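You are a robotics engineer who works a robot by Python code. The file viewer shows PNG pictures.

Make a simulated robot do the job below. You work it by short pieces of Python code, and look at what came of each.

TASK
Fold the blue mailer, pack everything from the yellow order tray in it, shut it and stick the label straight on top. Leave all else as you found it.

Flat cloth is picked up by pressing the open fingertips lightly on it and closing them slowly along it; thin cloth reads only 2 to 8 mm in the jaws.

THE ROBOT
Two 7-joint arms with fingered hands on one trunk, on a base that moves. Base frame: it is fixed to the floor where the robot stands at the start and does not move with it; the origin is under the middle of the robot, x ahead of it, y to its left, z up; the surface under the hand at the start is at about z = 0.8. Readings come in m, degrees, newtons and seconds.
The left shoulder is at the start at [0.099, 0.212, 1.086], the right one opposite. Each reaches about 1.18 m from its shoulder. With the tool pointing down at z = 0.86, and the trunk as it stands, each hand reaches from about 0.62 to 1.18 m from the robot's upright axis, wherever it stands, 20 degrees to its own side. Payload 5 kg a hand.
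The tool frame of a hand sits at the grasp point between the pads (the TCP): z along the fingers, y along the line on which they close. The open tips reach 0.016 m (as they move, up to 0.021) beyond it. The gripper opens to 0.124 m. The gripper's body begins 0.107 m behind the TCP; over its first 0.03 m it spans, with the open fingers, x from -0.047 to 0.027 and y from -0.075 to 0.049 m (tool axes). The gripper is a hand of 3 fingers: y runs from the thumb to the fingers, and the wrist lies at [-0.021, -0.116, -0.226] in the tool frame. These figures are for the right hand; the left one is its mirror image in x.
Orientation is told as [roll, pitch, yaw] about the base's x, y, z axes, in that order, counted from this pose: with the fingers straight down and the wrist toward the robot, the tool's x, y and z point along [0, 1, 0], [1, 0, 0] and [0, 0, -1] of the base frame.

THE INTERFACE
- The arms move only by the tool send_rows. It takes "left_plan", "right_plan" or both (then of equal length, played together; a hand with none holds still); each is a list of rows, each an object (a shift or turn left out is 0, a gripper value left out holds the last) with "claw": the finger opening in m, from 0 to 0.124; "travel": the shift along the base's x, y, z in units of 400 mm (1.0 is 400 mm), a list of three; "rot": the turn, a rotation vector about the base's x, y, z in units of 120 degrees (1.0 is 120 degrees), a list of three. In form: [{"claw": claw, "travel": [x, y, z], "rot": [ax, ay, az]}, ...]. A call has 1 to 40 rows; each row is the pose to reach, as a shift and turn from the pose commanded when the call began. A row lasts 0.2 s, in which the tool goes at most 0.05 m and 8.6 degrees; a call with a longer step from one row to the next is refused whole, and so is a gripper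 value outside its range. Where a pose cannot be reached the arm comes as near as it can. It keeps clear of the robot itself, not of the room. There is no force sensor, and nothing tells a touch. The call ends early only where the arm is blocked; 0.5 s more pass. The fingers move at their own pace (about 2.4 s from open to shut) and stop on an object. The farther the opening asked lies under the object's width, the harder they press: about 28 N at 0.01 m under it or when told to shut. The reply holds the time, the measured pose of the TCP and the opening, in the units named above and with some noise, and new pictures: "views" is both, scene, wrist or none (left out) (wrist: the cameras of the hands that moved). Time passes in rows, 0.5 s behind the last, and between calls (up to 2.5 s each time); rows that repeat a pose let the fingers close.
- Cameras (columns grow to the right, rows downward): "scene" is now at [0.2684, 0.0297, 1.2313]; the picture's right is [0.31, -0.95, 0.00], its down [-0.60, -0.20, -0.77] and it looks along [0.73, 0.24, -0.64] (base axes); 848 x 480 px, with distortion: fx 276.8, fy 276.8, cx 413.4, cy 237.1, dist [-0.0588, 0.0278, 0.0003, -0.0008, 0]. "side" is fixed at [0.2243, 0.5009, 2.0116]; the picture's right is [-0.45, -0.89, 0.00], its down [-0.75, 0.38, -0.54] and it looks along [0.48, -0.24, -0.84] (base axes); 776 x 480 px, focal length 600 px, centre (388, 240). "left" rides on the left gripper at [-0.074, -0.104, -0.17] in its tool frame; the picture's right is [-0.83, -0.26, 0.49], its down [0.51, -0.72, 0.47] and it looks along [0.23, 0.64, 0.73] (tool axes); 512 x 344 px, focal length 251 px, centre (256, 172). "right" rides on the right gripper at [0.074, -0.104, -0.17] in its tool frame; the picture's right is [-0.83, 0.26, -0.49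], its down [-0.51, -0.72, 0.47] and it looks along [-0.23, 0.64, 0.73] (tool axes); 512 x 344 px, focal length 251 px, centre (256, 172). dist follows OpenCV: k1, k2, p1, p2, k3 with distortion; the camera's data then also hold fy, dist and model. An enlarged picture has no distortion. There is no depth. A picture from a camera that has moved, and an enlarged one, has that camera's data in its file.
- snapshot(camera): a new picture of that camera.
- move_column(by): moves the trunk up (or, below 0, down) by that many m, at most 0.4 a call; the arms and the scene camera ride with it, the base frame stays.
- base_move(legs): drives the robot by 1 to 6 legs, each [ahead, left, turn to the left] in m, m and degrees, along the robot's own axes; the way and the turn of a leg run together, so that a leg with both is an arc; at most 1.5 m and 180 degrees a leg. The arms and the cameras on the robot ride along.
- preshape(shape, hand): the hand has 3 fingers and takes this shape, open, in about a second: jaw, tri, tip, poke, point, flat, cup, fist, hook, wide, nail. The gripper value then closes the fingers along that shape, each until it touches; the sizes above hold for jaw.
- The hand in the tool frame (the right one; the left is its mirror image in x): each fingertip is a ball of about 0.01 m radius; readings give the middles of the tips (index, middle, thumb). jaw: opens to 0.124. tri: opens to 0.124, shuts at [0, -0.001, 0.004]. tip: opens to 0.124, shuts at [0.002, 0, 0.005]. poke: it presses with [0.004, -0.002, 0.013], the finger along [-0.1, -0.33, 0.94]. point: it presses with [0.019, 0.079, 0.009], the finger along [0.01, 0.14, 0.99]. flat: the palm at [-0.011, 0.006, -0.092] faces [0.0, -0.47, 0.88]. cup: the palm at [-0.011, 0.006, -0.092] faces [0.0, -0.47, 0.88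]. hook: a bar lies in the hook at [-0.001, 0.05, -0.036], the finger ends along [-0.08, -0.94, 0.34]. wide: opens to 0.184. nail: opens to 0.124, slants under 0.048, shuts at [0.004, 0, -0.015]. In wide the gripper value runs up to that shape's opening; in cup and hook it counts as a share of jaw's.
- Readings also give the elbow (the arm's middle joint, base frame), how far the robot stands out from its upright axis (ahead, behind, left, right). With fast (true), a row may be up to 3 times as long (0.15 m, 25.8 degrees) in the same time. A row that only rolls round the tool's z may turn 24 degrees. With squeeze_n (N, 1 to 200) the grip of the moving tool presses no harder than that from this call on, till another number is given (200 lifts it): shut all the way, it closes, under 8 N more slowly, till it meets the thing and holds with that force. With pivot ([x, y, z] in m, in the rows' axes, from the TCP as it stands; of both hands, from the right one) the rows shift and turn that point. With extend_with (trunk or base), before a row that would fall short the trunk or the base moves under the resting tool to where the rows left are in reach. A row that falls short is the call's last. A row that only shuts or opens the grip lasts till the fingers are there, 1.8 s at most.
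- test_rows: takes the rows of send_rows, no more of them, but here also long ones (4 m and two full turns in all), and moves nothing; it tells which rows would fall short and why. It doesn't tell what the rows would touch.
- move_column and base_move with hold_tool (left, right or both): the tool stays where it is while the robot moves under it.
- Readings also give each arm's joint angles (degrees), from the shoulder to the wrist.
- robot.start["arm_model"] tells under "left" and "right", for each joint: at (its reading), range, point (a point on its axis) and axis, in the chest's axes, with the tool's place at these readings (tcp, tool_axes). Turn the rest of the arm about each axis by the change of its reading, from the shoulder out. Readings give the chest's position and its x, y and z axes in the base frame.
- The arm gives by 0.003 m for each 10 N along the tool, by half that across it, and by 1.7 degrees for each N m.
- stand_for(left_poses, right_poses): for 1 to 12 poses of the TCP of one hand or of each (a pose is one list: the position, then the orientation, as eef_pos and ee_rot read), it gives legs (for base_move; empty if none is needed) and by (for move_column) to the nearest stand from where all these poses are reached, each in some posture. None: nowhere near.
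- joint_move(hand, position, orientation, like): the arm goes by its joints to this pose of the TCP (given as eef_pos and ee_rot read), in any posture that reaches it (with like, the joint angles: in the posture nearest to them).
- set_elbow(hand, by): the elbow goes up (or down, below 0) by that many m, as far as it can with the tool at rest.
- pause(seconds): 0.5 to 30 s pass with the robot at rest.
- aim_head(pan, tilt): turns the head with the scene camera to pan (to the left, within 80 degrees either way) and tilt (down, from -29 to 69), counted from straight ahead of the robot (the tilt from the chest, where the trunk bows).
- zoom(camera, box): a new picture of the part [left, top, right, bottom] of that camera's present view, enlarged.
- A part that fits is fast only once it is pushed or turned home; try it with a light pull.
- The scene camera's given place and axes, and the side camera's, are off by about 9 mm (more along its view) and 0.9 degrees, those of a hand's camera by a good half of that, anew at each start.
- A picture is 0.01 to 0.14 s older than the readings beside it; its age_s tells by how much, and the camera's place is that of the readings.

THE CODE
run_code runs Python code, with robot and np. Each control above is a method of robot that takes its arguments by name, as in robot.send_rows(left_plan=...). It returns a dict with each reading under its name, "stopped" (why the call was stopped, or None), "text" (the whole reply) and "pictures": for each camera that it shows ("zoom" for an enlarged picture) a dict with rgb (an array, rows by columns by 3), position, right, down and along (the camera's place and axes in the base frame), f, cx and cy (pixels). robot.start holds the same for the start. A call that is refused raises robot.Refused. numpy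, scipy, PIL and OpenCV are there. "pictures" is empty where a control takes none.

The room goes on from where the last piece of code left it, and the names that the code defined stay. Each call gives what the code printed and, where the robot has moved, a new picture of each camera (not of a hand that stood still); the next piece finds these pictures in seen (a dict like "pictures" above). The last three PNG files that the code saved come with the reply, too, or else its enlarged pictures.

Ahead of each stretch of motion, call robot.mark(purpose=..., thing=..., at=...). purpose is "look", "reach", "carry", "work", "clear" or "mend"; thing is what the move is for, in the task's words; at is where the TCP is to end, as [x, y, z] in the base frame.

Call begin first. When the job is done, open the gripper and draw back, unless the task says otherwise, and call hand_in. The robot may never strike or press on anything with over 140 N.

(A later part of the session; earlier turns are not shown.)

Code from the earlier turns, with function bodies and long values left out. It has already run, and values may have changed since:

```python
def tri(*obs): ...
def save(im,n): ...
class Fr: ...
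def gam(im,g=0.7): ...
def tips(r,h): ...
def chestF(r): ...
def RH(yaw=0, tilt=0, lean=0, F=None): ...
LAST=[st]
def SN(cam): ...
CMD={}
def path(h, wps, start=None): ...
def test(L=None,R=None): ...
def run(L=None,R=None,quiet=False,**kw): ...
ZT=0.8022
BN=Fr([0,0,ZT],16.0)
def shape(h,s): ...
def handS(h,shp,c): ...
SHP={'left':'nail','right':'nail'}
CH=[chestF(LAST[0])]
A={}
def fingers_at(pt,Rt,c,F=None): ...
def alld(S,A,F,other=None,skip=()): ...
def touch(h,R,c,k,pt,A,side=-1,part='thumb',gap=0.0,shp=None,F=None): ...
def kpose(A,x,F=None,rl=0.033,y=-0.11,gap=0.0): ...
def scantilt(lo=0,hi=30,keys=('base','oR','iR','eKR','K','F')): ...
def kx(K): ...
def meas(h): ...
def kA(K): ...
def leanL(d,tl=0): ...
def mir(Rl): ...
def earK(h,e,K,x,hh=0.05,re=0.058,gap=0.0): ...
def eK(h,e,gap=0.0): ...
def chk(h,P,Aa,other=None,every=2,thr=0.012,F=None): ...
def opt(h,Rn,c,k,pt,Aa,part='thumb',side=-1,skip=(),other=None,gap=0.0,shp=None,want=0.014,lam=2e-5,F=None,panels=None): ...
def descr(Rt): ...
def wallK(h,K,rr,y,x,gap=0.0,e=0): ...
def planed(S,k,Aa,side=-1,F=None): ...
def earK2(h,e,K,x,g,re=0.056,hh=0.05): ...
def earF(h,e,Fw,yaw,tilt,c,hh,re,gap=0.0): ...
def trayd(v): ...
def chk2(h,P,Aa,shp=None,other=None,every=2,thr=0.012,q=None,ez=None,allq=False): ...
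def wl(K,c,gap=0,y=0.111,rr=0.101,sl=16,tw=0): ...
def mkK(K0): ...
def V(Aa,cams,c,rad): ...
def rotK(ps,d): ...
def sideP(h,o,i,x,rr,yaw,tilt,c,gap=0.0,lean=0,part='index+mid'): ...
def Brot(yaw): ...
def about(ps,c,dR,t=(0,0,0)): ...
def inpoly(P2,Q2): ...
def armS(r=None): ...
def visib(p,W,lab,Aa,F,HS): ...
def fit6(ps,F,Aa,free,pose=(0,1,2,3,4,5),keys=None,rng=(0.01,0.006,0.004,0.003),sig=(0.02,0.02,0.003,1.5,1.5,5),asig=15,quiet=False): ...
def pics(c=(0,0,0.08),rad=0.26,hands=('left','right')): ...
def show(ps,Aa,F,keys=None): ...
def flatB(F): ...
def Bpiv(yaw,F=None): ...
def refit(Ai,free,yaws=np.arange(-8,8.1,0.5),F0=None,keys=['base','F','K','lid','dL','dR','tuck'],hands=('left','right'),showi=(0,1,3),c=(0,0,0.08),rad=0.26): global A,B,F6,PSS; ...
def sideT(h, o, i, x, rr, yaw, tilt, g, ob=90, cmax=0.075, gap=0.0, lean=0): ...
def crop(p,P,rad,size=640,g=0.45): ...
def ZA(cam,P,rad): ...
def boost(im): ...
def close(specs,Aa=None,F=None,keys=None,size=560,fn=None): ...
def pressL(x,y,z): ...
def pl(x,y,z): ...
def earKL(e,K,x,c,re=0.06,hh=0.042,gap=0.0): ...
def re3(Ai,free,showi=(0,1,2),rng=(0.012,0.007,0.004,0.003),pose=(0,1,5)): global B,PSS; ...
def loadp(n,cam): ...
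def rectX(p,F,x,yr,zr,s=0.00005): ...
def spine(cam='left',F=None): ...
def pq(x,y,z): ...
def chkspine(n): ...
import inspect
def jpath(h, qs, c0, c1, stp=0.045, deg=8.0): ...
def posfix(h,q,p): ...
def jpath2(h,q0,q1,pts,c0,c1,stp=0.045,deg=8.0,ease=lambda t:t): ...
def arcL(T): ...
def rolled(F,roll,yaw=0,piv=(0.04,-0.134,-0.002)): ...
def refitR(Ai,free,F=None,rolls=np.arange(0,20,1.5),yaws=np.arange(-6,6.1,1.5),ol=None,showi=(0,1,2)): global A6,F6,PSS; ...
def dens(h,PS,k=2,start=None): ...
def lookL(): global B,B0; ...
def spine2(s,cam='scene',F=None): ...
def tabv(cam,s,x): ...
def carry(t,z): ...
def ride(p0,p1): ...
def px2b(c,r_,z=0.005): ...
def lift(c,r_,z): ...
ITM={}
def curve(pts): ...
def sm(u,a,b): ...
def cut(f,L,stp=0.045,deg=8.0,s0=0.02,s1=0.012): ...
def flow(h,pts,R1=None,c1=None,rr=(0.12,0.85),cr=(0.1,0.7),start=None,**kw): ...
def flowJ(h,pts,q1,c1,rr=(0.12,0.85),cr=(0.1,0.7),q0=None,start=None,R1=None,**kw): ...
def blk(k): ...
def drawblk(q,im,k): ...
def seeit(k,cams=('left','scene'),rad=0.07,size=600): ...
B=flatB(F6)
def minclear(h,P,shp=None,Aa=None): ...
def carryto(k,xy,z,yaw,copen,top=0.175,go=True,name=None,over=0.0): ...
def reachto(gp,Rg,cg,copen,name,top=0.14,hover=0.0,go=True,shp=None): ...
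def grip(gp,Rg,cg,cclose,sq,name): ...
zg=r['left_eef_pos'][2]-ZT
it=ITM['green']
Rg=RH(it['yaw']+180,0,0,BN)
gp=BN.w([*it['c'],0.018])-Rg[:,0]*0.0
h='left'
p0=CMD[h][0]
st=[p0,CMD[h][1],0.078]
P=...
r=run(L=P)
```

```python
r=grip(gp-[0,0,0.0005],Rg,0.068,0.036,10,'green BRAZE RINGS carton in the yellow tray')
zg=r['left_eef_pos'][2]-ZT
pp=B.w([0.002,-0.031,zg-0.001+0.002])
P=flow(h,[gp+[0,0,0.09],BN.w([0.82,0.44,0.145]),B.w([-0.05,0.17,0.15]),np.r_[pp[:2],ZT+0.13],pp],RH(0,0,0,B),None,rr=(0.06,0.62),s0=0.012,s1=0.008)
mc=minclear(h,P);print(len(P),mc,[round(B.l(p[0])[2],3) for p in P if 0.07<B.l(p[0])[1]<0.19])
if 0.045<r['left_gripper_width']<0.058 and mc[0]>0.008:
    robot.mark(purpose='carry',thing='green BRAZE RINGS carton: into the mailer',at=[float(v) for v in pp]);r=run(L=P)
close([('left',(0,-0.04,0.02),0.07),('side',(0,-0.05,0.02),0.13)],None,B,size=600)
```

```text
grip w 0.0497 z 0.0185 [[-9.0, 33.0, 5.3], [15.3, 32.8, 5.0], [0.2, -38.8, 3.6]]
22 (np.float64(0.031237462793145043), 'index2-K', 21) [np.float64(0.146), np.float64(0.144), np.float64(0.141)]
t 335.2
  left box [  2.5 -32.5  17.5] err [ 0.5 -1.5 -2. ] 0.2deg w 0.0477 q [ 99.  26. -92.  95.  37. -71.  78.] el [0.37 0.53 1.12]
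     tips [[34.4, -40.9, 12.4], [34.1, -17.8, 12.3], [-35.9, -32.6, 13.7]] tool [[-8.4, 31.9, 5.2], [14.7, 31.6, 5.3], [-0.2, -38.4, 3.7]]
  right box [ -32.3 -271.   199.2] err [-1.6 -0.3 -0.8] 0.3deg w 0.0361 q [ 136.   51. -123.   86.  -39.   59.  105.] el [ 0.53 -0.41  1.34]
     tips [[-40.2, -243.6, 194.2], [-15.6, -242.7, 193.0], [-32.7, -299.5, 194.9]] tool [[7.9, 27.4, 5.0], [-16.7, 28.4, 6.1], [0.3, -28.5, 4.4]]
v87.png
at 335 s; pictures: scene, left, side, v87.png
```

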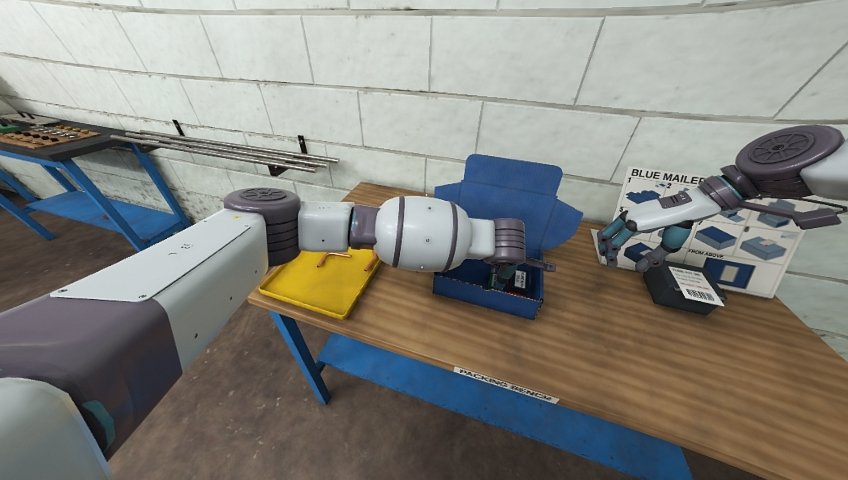

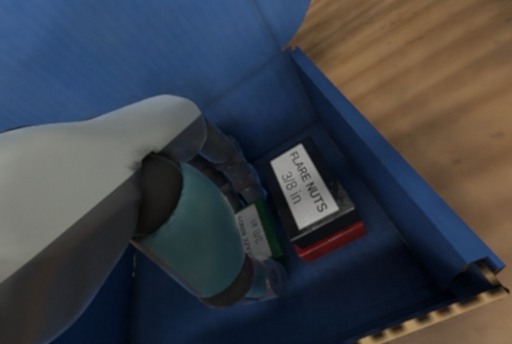

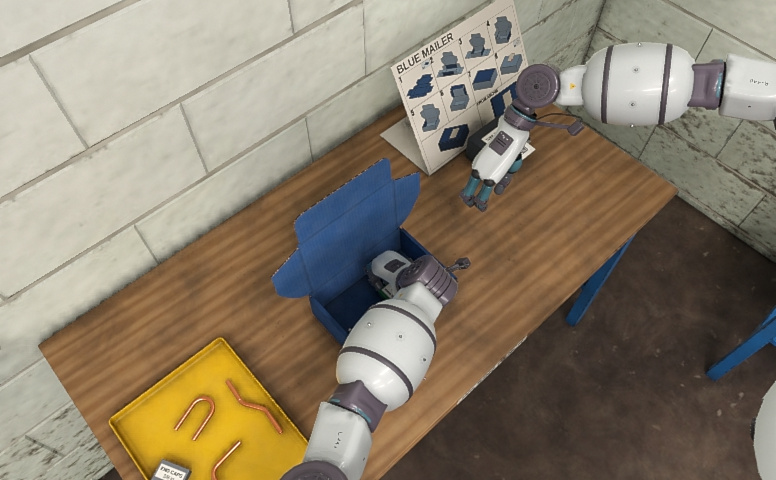

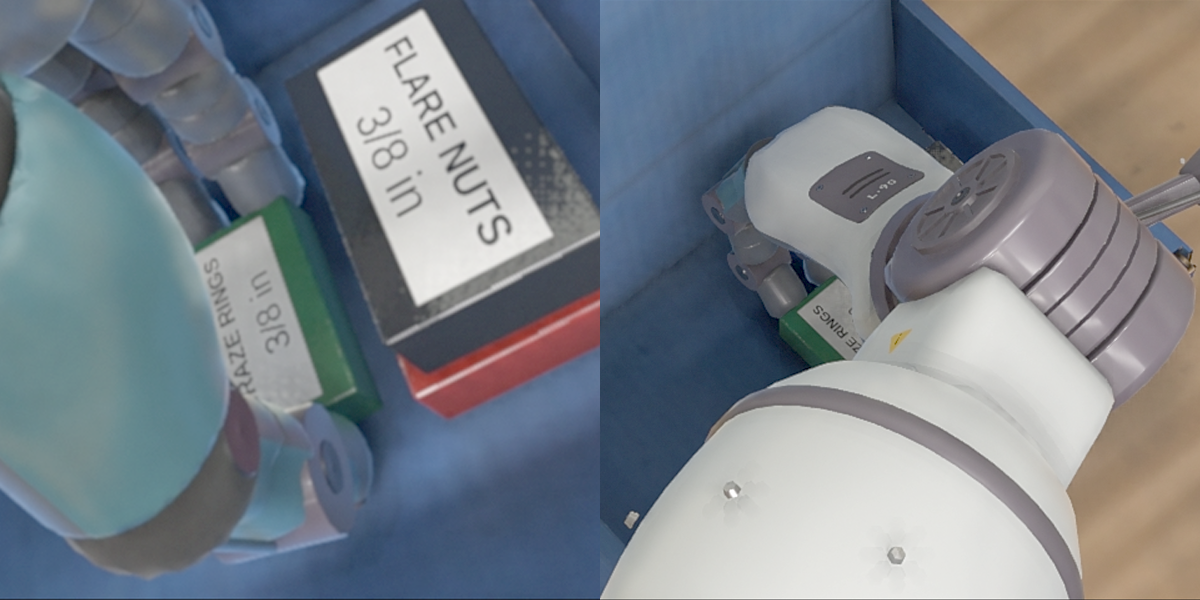

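```python
it=ITM['grey'];Rg=RH(it['yaw'],0,0,BN);gp=BN.w([*it['c'],0.018])-Rg[:,0]*0.002
P=reachto(gp,Rg,0.10,0.064,'grey END CAPS carton in the yellow tray',hover=0.085)
r=shape('left','nail');SHP['left']='nail'
Lp=flow('left',[gp+[0,0,0.04]],Rg,0.072,cr=(0,0.3),s0=0.012,s1=0.012,stp=0.012)
r=run(L=Lp)
seeit('grey',('left','scene'),rad=0.07)
```

```text
16 clear 26.4 index2-lid 0
t 340.3
  left box [ -4.7 546.6 100.6] err [-0.1 -1.  -2.4] 0.2deg w 0.1022 q [101.  70. -85.  91.  53. -59.  60.] el [0.07 0.72 1.2 ]
     tips [[53.3, 565.6, 95.4], [40.2, 587.5, 95.7], [-59.3, 518.2, 96.1]] tool [[-9.5, 60.3, 5.1], [16.0, 58.6, 4.8], [-0.4, -61.5, 4.6]]
  right box [ -31.4 -270.1  198.4] err [-0.8  0.6 -1.6] 0.3deg w 0.0361 q [ 136.   51. -123.   86.  -39.   59.  105.] el [ 0.53 -0.41  1.34]
     tips [[-39.3, -242.7, 193.3], [-14.7, -241.8, 192.1], [-31.8, -298.6, 194.1]] tool [[7.9, 27.4, 5.0], [-16.7, 28.4, 6.1], [0.3, -28.5, 4.4]]
left nail None 0.1198 [[0.4, 71.0, 3.5], [13.1, -4.6, -55.6], [0.3, -71.9, 1.4]]
t 342.5
  left box [ -4.7 547.4  57.6] err [-0.1 -0.1 -0.4] 0.3deg w 0.0753 q [ 98.  68. -87.  90.  50. -55.  62.] el [0.08 0.71 1.19]
     tips [[39.0, 570.1, 52.9], [-13.5, 556.3, 115.6], [-47.3, 525.1, 54.1]] tool [[0.3, 49.2, 4.5], [11.9, -4.0, -58.0], [-0.4, -48.1, 3.7]]
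  right box [ -31.3 -270.5  198.3] err [-0.6  0.2 -1.7] 0.4deg w 0.0361 q [ 136.   50. -123.   86.  -38.   59.  105.] el [ 0.53 -0.41  1.35]
     tips [[-39.2, -243.1, 193.2], [-14.6, -242.1, 192.0], [-31.7, -299.0, 194.0]] tool [[7.9, 27.4, 5.0], [-16.7, 28.4, 6.1], [0.3, -28.5, 4.4]]
v88.png
at 342 s; pictures: scene, left, side, v88.png
```

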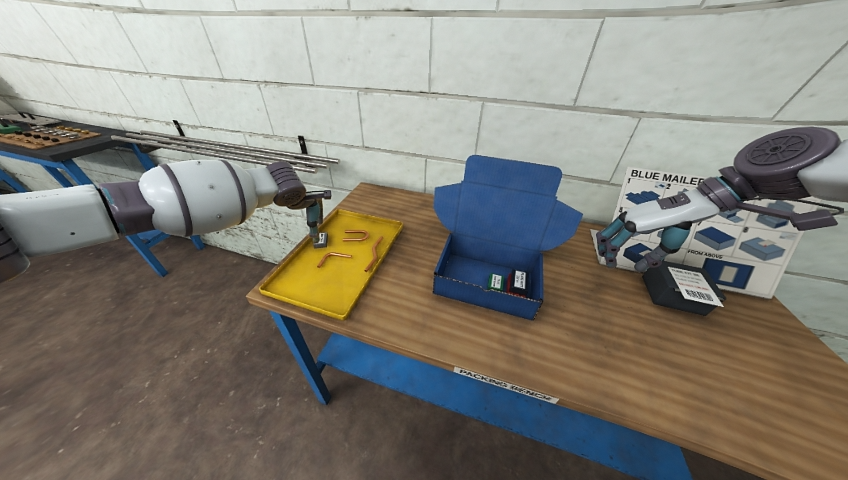

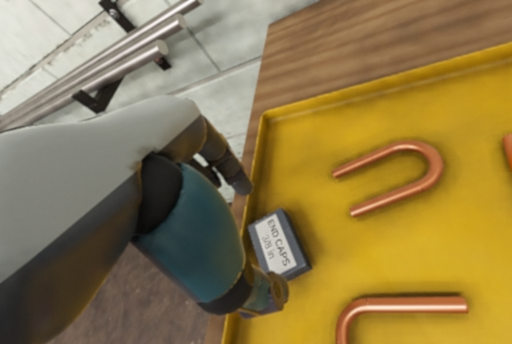

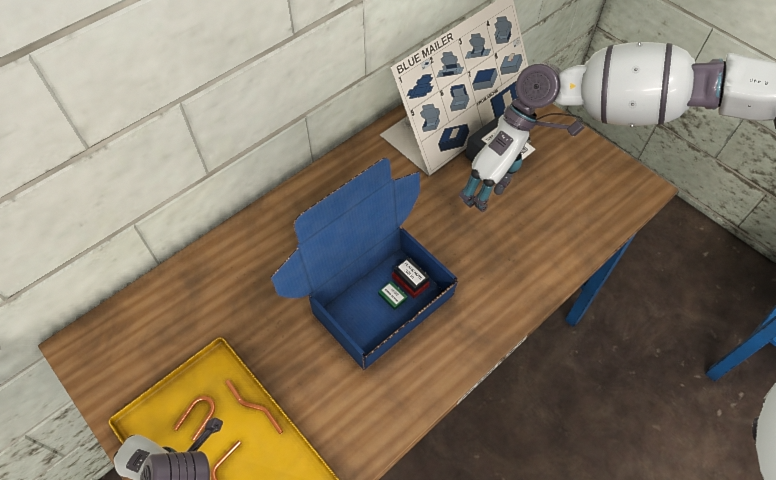

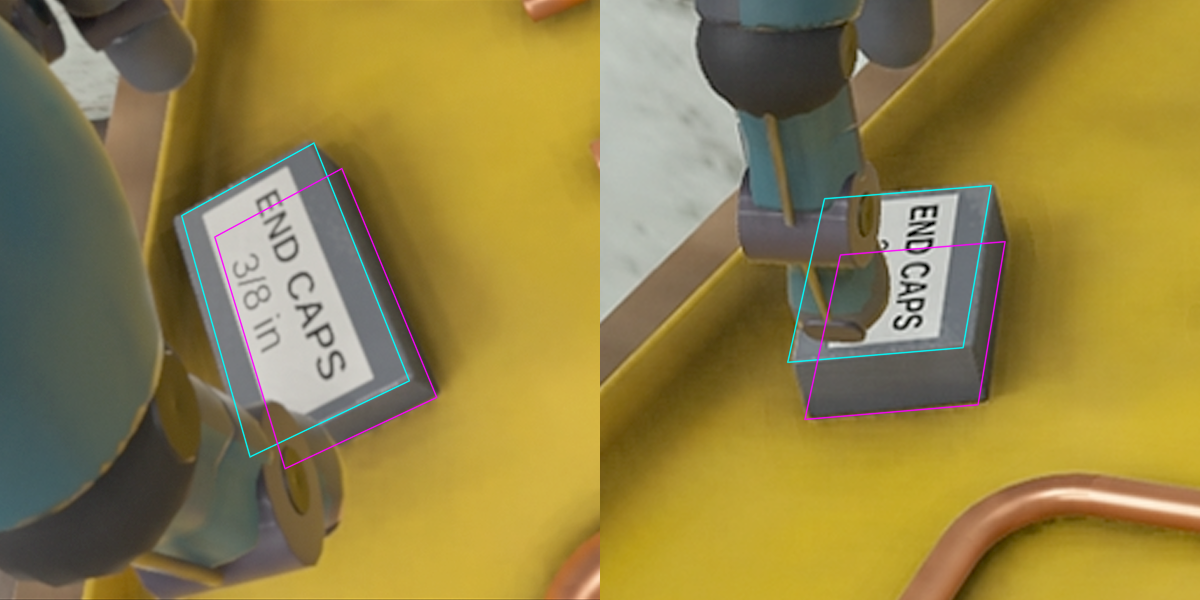

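```python
_handS0=handS
def handS(h,shp,c):
    if shp=='tip' or (shp=='nail' and c>0.046):
        S=_handS0(h,'jaw',c);N=_handS0(h,'nail',0.02);sg=-1 if h=='left' else 1
        for n in('index','index2'): S[n][:,0]-=sg*0.007
        S['mid']=N['mid'];S.pop('mid2');return S
    return _handS0(h,shp,c)
r=grip(gp-Rg[:,0]*0.0005+[0,0,0.0008],Rg,0.072,0.049,14,'grey END CAPS carton in the yellow tray')
zg=r['left_eef_pos'][2]-ZT
if 0.05<r['left_gripper_width']<0.064:
    P=carryto('grey',(0.001,-0.029),zg-0.001+0.0145+0.003,0,0.074,top=0.15,name='grey END CAPS carton: into the mailer')
close([('left',(0,-0.04,0.02),0.07),('side',(0,-0.05,0.02),0.13)],None,B,size=600)
```

```text
grip w 0.0529 z 0.0165 [[-1.9, 36.0, -11.1], [13.5, -5.0, -60.7], [-1.8, -37.6, -11.0]]
18 clear 23.0 index2-K 18 z over wall 0.14110097222192652
t 348.6
  left box [  3.6 -30.   32.3] err [ 2.6 -1.  -0.7] 0.1deg w 0.0524 q [100.  27. -91.  96.  38. -72.  78.] el [0.37 0.54 1.13]
     tips [[38.6, -32.0, 43.0], [1.0, -17.0, 102.9], [-32.0, -32.2, 44.9]] tool [[-2.1, 35.0, -10.6], [13.0, -2.4, -70.6], [-2.1, -35.6, -12.7]]
  right box [ -31.3 -270.5  198.3] err [-0.6  0.2 -1.7] 0.4deg w 0.0361 q [ 136.   51. -123.   86.  -39.   59.  105.] el [ 0.53 -0.41  1.34]
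     tips [[-39.2, -243.1, 193.2], [-14.6, -242.1, 192.0], [-31.7, -299.0, 194.0]] tool [[7.9, 27.4, 5.0], [-16.7, 28.4, 6.1], [0.3, -28.5, 4.4]]
v89.png
at 349 s; pictures: scene, left, side, v89.png
```

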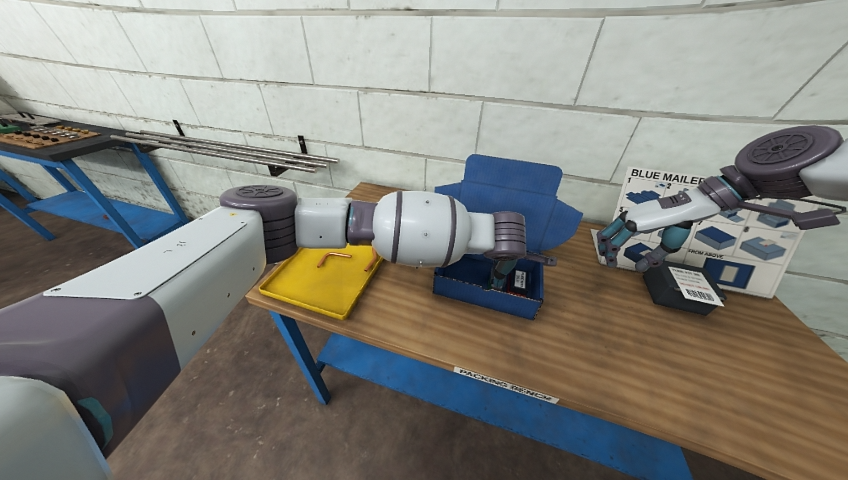

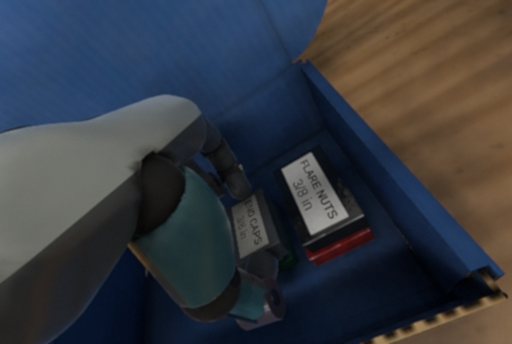

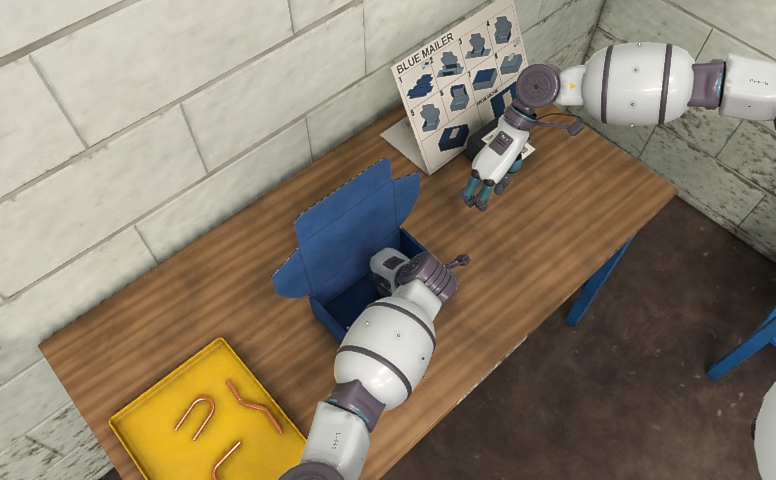

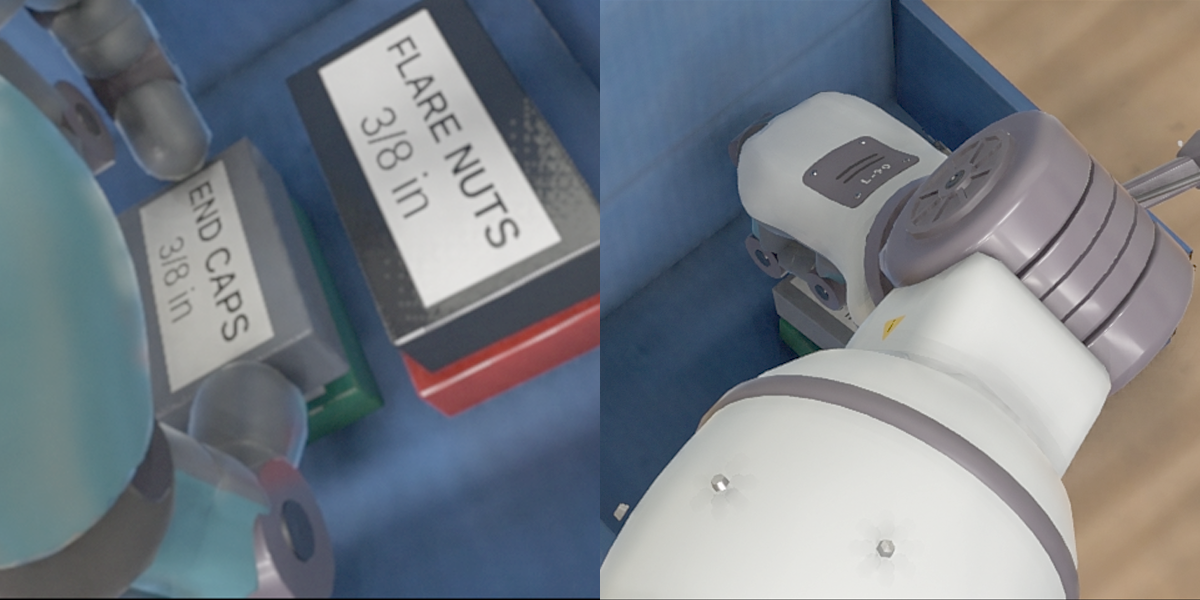

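```python
Rg=RH(6.4,0,0,BN);gp=BN.w([0.7567,0.492,-0.003])+Rg[:,0]*0.003
P=reachto(gp,Rg,0.021,0.066,'L-shaped copper tube in the yellow tray',hover=0.024,top=0.135)
seeit('L',('left','scene','side'),rad=0.06)
```

```text
15 clear 28.3 index2-lid 0
t 353.7
  left box [-42.5 466.9  21.2] err [ 2.  -3.   0.2] 0.4deg w 0.0218 q [ 98.  71. -91.  98.  51. -44.  51.] el [0.06 0.71 1.19]
     tips [[-20.7, 464.9, 35.5], [-48.0, 478.6, 78.4], [-64.4, 461.3, 39.0]] tool [[-4.8, 21.4, -14.2], [12.0, -3.9, -57.3], [-2.9, -22.4, -17.8]]
  right box [ -32.4 -270.5  199.8] err [-1.8  0.2 -0.2] 0.2deg w 0.0361 q [ 136.   51. -123.   86.  -39.   59.  105.] el [ 0.53 -0.41  1.34]
     tips [[-40.3, -243.1, 194.8], [-15.7, -242.1, 193.6], [-32.8, -299.0, 195.5]] tool [[7.9, 27.4, 5.0], [-16.7, 28.4, 6.1], [0.3, -28.5, 4.4]]
v90.png
at 354 s; pictures: scene, left, side, v90.png
```

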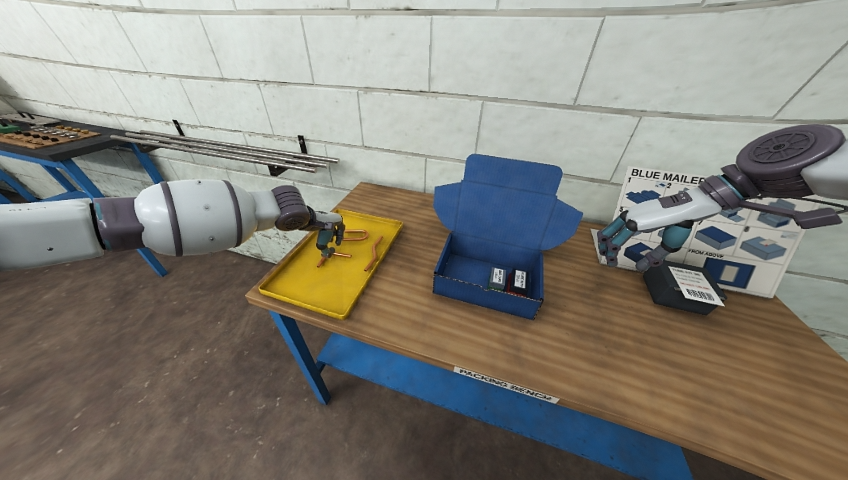

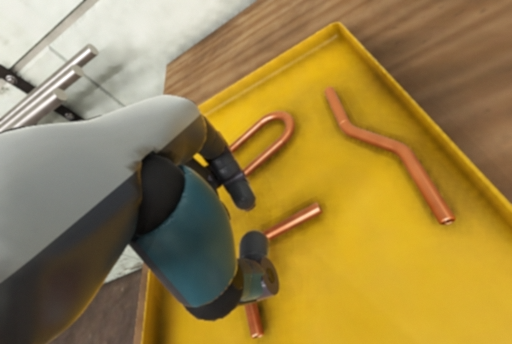

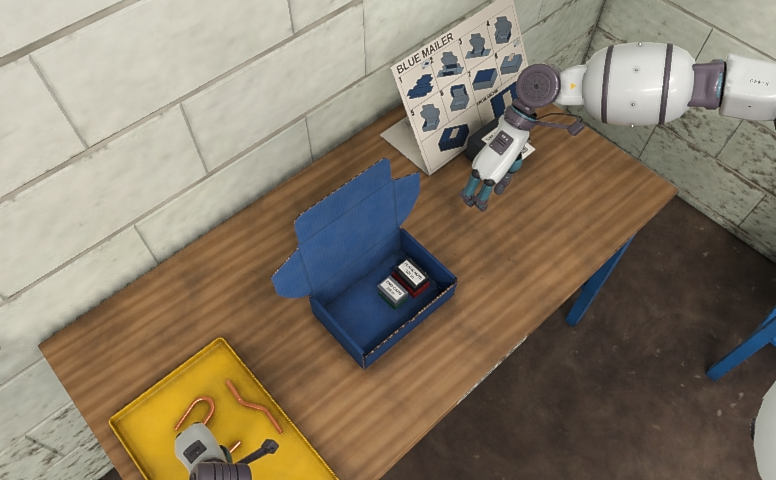

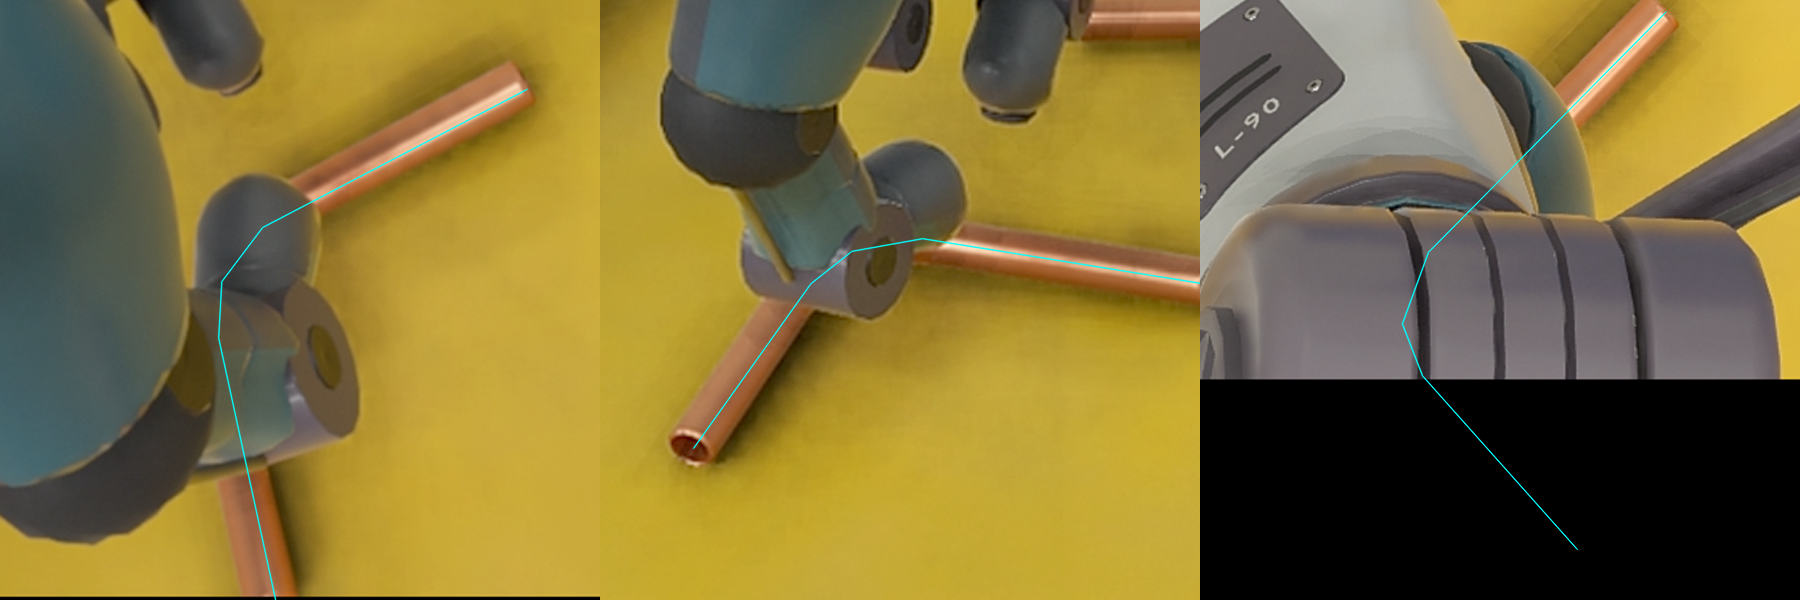

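```python
def nailpick(tgt,Rg,name,zc=-0.0035,sq=6,lift=0.024):
    r=LAST[0];T=tips(r,'left');mid=(T[0]+T[2])/2;off=BN.w([*tgt,0])-mid;p=CMD['left'][0].copy();p[:2]+=off[:2];p[2]=ZT+zc
    print('corr',np.round(off[:2]*1000,1))
    robot.mark(purpose='reach',thing=name,at=[float(v) for v in p])
    c=CMD['left'][2];Lp=path('left',[(p+[0,0,0.012],Rg,c,0.015),(p,Rg,c,0.006)])+[[p,Rg,0.0]]
    r=run(L=Lp,squeeze_n=sq,quiet=True);print('w',r['left_gripper_width'],'z',round(r['left_eef_pos'][2]-ZT,4),np.round(np.array(r['left_fingertips'])*1000,1).tolist())
    robot.mark(purpose='carry',thing=name,at=[float(v) for v in p+[0,0,lift]])
    r=run(L=path('left',[(p+[0,0,lift],Rg,0.0,0.008)]));return r
r=nailpick((0.7567,0.492),Rg,'L-shaped copper tube')
W=np.array(r['left_eef_pos'])
save(np.hstack([gam(crop(ZA(c_,W,0.08),W,0.08,600)['rgb'],0.7) for c_ in('left','scene')]),'c10.png')
```

```text
corr [-2.6  3.3]
w 0.0041 z -0.0028 [[-5.5, 10.5, -15.0], [11.7, -5.0, -62.9], [-2.0, -14.1, -17.2]]
t 357.3
  left box [-45.  473.2  20.5] err [ 1.1 -0.6 -0. ] 0.4deg w 0.0011 q [ 97.  71. -90.  98.  52. -44.  50.] el [0.06 0.71 1.19]
     tips [[-34.1, 468.8, 34.5], [-49.5, 485.2, 91.4], [-57.7, 469.0, 36.8]] tool [[-5.8, 10.3, -14.0], [12.1, -2.8, -71.0], [-2.7, -13.1, -16.3]]
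  right box [ -32.3 -270.2  199.3] err [-1.6  0.5 -0.7] 0.2deg w 0.0361 q [ 136.   51. -123.   86.  -39.   59.  105.] el [ 0.53 -0.41  1.34]
     tips [[-40.1, -242.8, 194.3], [-15.5, -241.8, 193.1], [-32.6, -298.7, 195.0]] tool [[7.9, 27.4, 5.0], [-16.7, 28.4, 6.1], [0.3, -28.5, 4.4]]
at 357 s; pictures: scene, left, side, c10.png
```

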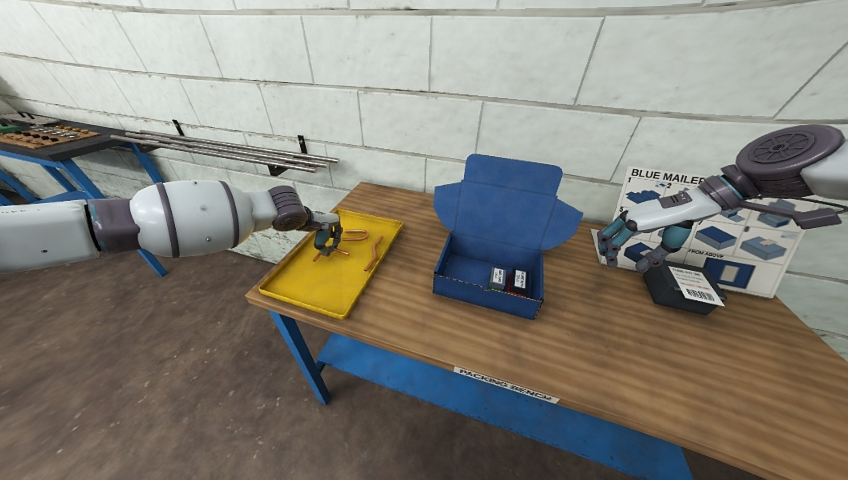

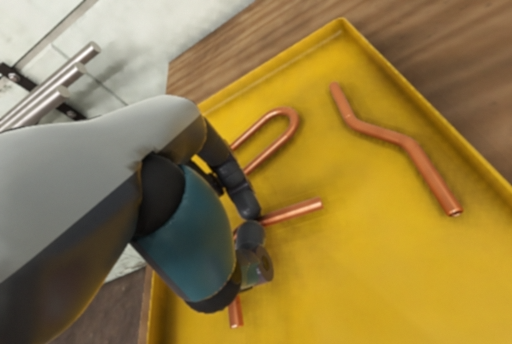

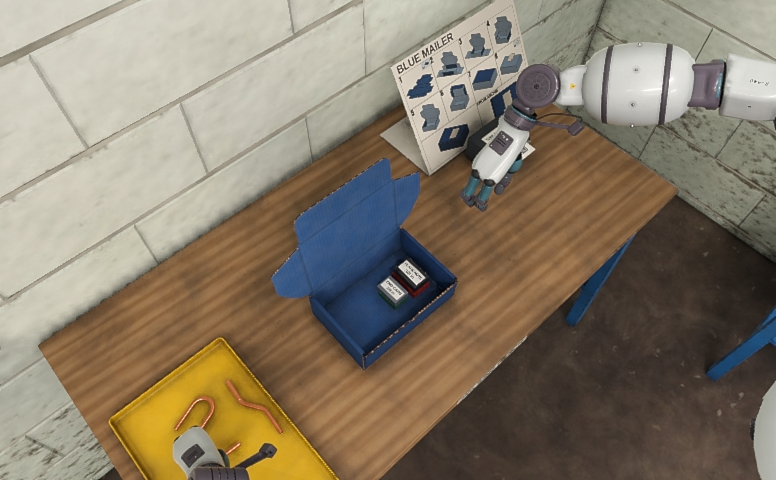

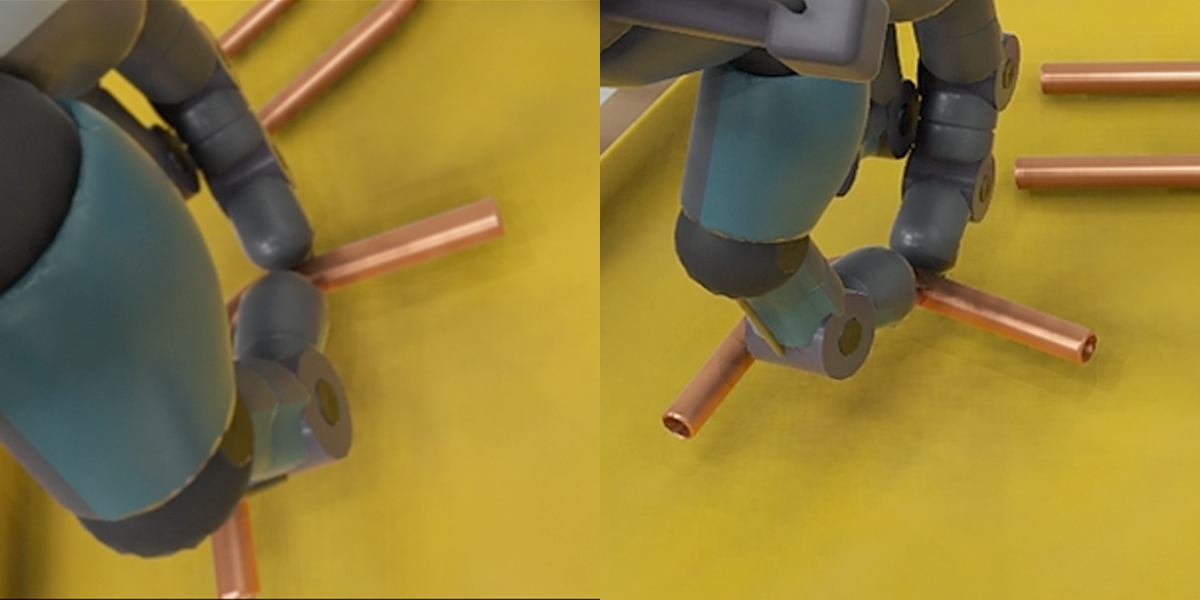

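```python
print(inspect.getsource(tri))
W=np.array(LAST[0]['left_eef_pos']);qs_=crop(ZA('scene',W,0.08),W,0.08,600);pl=SN('left')
Rm=meas('left')[1]
for a,b in(((321,203),(488,347)),((236,326),(77,426))):
    X=tri([(pl,a),(qs_,b)]) if len(inspect.signature(tri).parameters)==1 else tri(pl,a,qs_,b)
    X=X[0] if isinstance(X,tuple) else X
    print(np.round(BN.l(X),4),'tool',np.round((X-W)@Rm*1000,1))
```

```text
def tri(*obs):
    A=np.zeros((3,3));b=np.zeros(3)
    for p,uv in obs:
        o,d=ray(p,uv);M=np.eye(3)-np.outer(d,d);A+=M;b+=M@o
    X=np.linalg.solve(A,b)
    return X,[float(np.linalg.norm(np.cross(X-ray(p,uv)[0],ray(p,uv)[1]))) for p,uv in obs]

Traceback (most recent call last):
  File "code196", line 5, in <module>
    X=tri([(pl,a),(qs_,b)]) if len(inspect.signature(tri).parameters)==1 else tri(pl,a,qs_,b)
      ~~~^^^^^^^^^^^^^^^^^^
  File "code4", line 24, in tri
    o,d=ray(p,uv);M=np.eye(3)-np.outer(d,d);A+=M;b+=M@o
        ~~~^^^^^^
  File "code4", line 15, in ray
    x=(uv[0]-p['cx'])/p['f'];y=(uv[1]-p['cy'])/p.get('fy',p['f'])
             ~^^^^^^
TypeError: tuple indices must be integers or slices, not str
at 357 s; pictures: 1665_zoom.png
```

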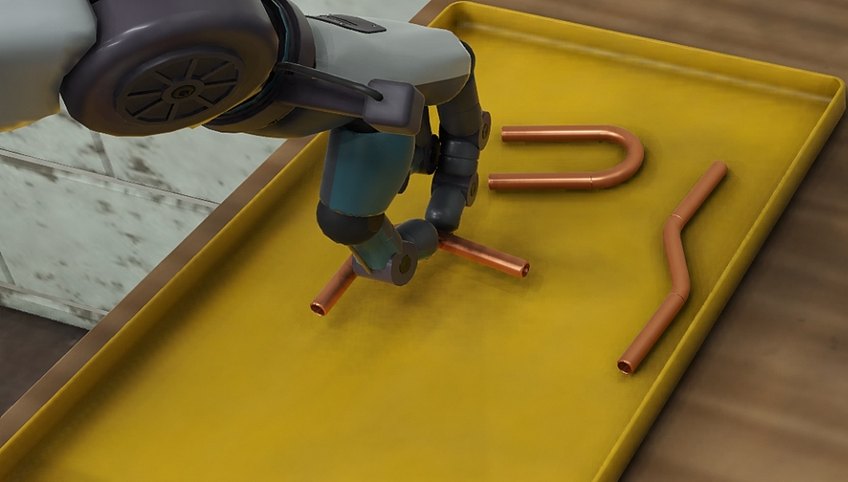

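```python
for a,b in(((321,203),(488,347)),((236,326),(77,426))):
    X,e=tri((pl,a),(qs_,b));print(np.round(BN.l(X),4),'tool',np.round((X-W)@Rm*1000,1),e)
```

```text
[0.7565 0.442  0.0201] tool [-56.   -5.9   0.7] [0.00018778360904029065, 0.00018778360904013954]
[0.6929 0.5242 0.0237] tool [ 33.  -59.6  -3.5] [0.0006186420956614961, 0.000618642095661461]
at 357 s; pictures: none, as the robot has not moved
```

```python
def carry2(xy,z,yaw,name,top=0.125,copen=0.02,stp=0.035,mid=(-0.02,0.16),go=True):
    h='left';p0=CMD[h][0];pp=B.w([*xy,z]);Rp_=RH(yaw,0,0,B);zt=ZT+top
    P=flow(h,[np.r_[p0[:2],zt-0.03],np.r_[B.w([*mid,0])[:2],zt+0.005],np.r_[pp[:2],zt+0.005],pp+[0,0,0.05],pp],Rp_,None,rr=(0.1,0.65),s0=0.01,s1=0.006,stp=stp)
    mc=minclear(h,P+[[pp,Rp_,copen]]);print(len(P),'clear %.1f %s %d'%(mc[0]*1000,mc[1],mc[2]),[np.round(B.l(p[0])*1000).astype(int).tolist() for p in P if B.l(p[0])[1]<0.22])
    if go and mc[0]>0.003:
        robot.mark(purpose='carry',thing=name,at=[float(v) for v in pp]);r=run(L=P)
    return P
P=carry2((0.0,0.066),0.002,-8,'L-shaped copper tube: into the mailer')
close([('left',(0,0.05,0.01),0.08),('side',(0,0.05,0.02),0.13)],None,B,size=600)
```

```text
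19 clear 21.4 index2-K 19 [[-22, 203, 124], [-19, 169, 127], [-14, 135, 129], [-8, 102, 129], [-1, 73, 115], [0, 66, 82], [0, 66, 48], [0, 66, 24], [0, 66, 10], [0, 66, 2]]
t 361.5
  left box [ 0.8 65.1  0.3] err [ 0.8 -0.9 -1.7] 0.1deg w 0.002 q [ 97.  37. -92.  98.  39. -60.  66.] el [0.3  0.6  1.12]
     tips [[10.2, 58.0, 14.3], [-0.1, 77.5, 71.3], [-12.5, 64.3, 16.6]] tool [[-5.8, 10.3, -14.0], [12.1, -2.8, -71.0], [-2.7, -13.1, -16.3]]
  right box [ -32.2 -270.   199.4] err [-1.6  0.7 -0.6] 0.3deg w 0.0361 q [ 136.   51. -123.   86.  -39.   59.  105.] el [ 0.53 -0.41  1.34]
     tips [[-40.1, -242.6, 194.3], [-15.5, -241.7, 193.1], [-32.6, -298.5, 195.1]] tool [[7.9, 27.4, 5.0], [-16.7, 28.4, 6.1], [0.3, -28.5, 4.4]]
v91.png
at 362 s; pictures: scene, left, side, v91.png
```

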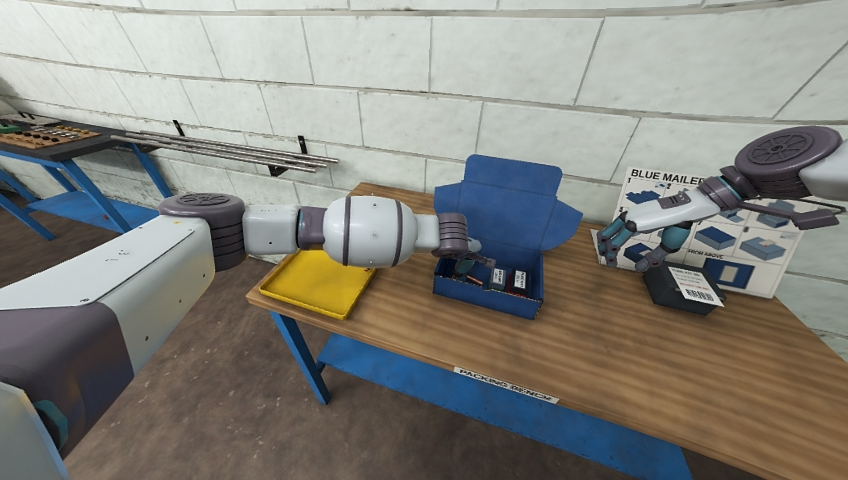

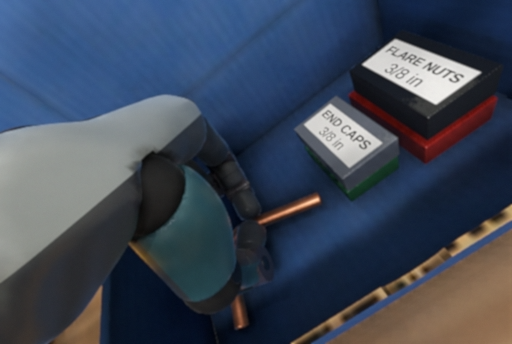

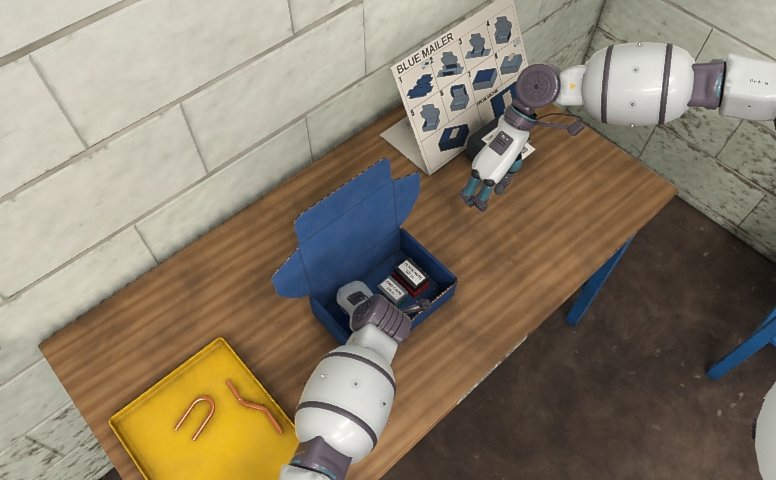

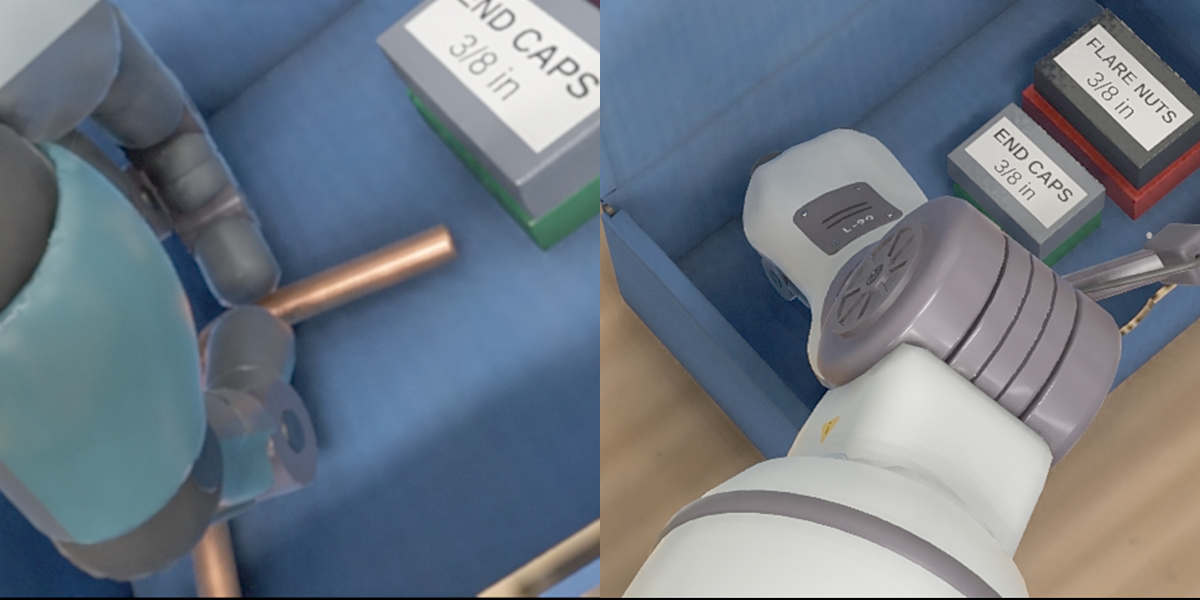

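```python
Rg=RH(20.5,0,0,BN);tU=(0.8428,0.466);gp=BN.w([*tU,-0.003])+Rg[:,0]*0.004+BN.d([-0.0015,0.002,0])
P=reachto(gp,Rg,0.021,0.021,'U-shaped copper tube in the yellow tray',hover=0.024,top=0.125)
seeit('U',('left','scene','side'),rad=0.06)
```

```text
13 clear 23.7 index2-K 0
t 366.5
  left box [ 42.2 449.8  19.7] err [ 2.9  2.1 -1.3] 0.1deg w 0.0214 q [ 97.  59. -88.  87.  47. -54.  64.] el [0.15 0.69 1.16]
     tips [[62.1, 452.3, 33.7], [33.9, 460.3, 76.6], [23.7, 439.4, 36.4]] tool [[-4.9, 19.5, -14.0], [12.7, -3.9, -56.9], [-3.0, -21.0, -16.7]]
  right box [ -32.1 -270.9  198.5] err [-1.5 -0.2 -1.5] 0.2deg w 0.0361 q [ 136.   51. -123.   86.  -39.   59.  105.] el [ 0.53 -0.41  1.34]
     tips [[-40.0, -243.5, 193.5], [-15.4, -242.5, 192.3], [-32.5, -299.4, 194.2]] tool [[7.9, 27.4, 5.0], [-16.7, 28.4, 6.1], [0.3, -28.5, 4.4]]
v92.png
at 366 s; pictures: scene, left, side, v92.png
```

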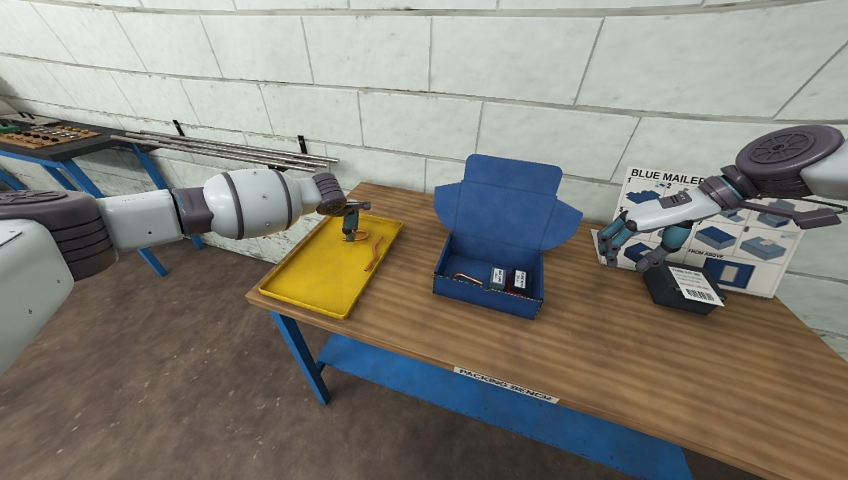

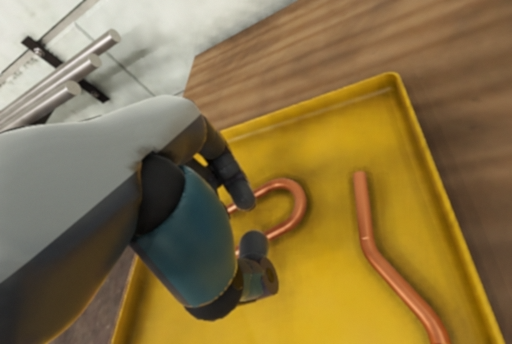

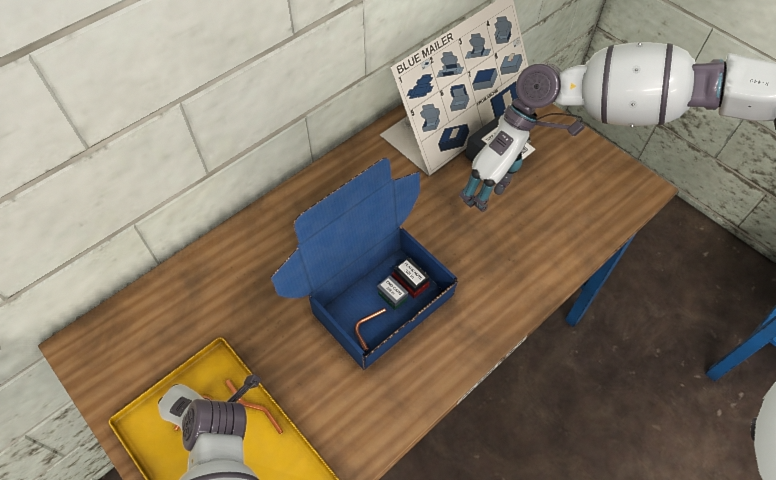

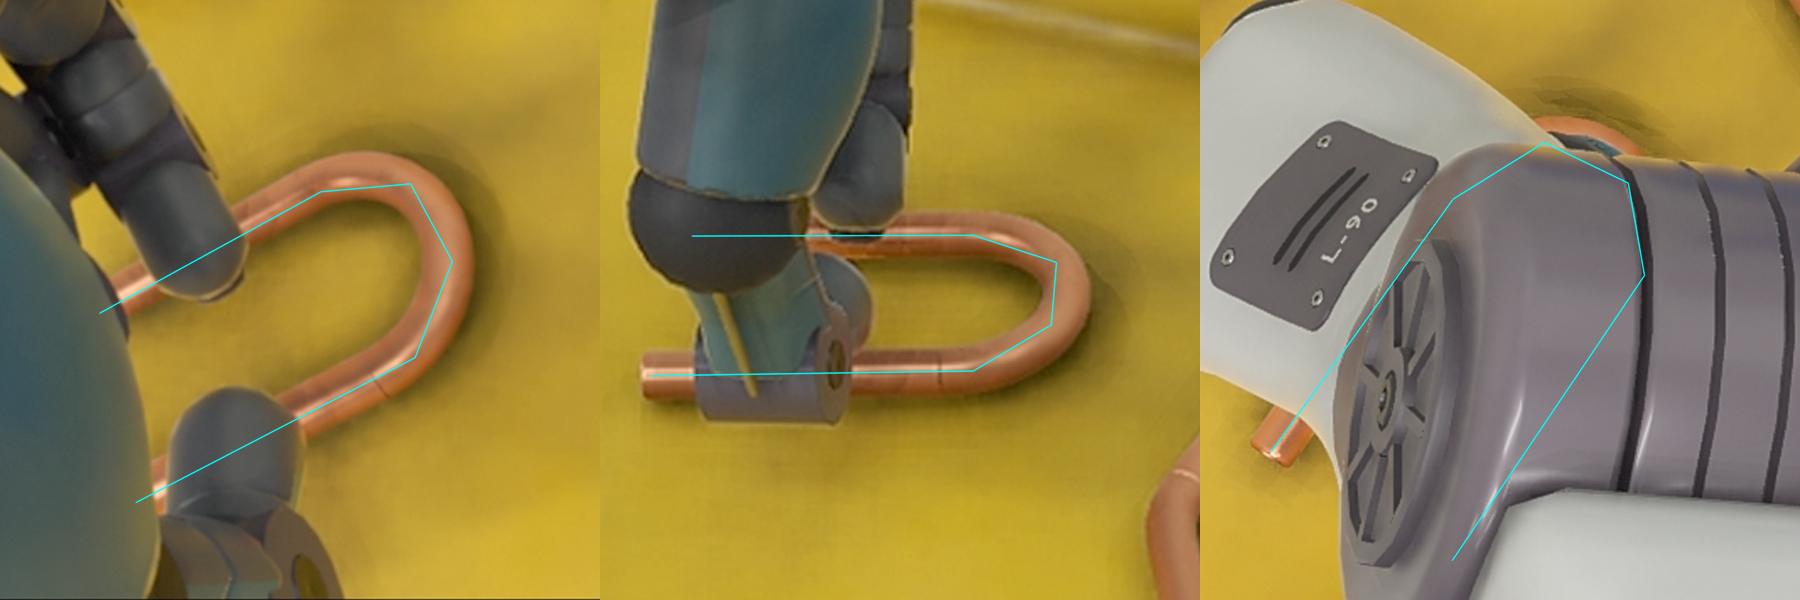

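```python
r=nailpick((0.8438,0.4645),Rg,'U-shaped copper tube',zc=-0.003,sq=7)
W=np.array(r['left_eef_pos']);qs_=crop(ZA('scene',W,0.08),W,0.08,600);ql_=crop(ZA('left',W,0.08),W,0.08,600)
save(np.hstack([gam(q_['rgb'],0.7) for q_ in(ql_,qs_)]),'c11.png')
```

```text
corr [ 1.7 -5.1]
w 0.004 z -0.0042 [[-6.4, 10.0, -15.2], [13.1, -4.4, -63.4], [-3.5, -14.2, -16.9]]
t 370.1
  left box [ 40.6 442.   20.7] err [ 1.  -0.2 -0.3] 0.1deg w 0.002 q [ 97.  59. -88.  88.  46. -55.  65.] el [0.15 0.69 1.16]
     tips [[52.4, 440.5, 34.3], [33.2, 453.1, 91.6], [30.2, 434.9, 38.4]] tool [[-5.7, 10.5, -13.6], [12.9, -2.9, -70.9], [-2.9, -12.3, -17.7]]
  right box [ -31.9 -270.6  198.3] err [-1.2  0.1 -1.7] 0.2deg w 0.0361 q [ 136.   50. -123.   86.  -38.   59.  105.] el [ 0.53 -0.41  1.34]
     tips [[-39.7, -243.2, 193.3], [-15.1, -242.3, 192.1], [-32.2, -299.1, 194.0]] tool [[7.9, 27.4, 5.0], [-16.7, 28.4, 6.1], [0.3, -28.5, 4.4]]
at 370 s; pictures: scene, left, side, c11.png
```

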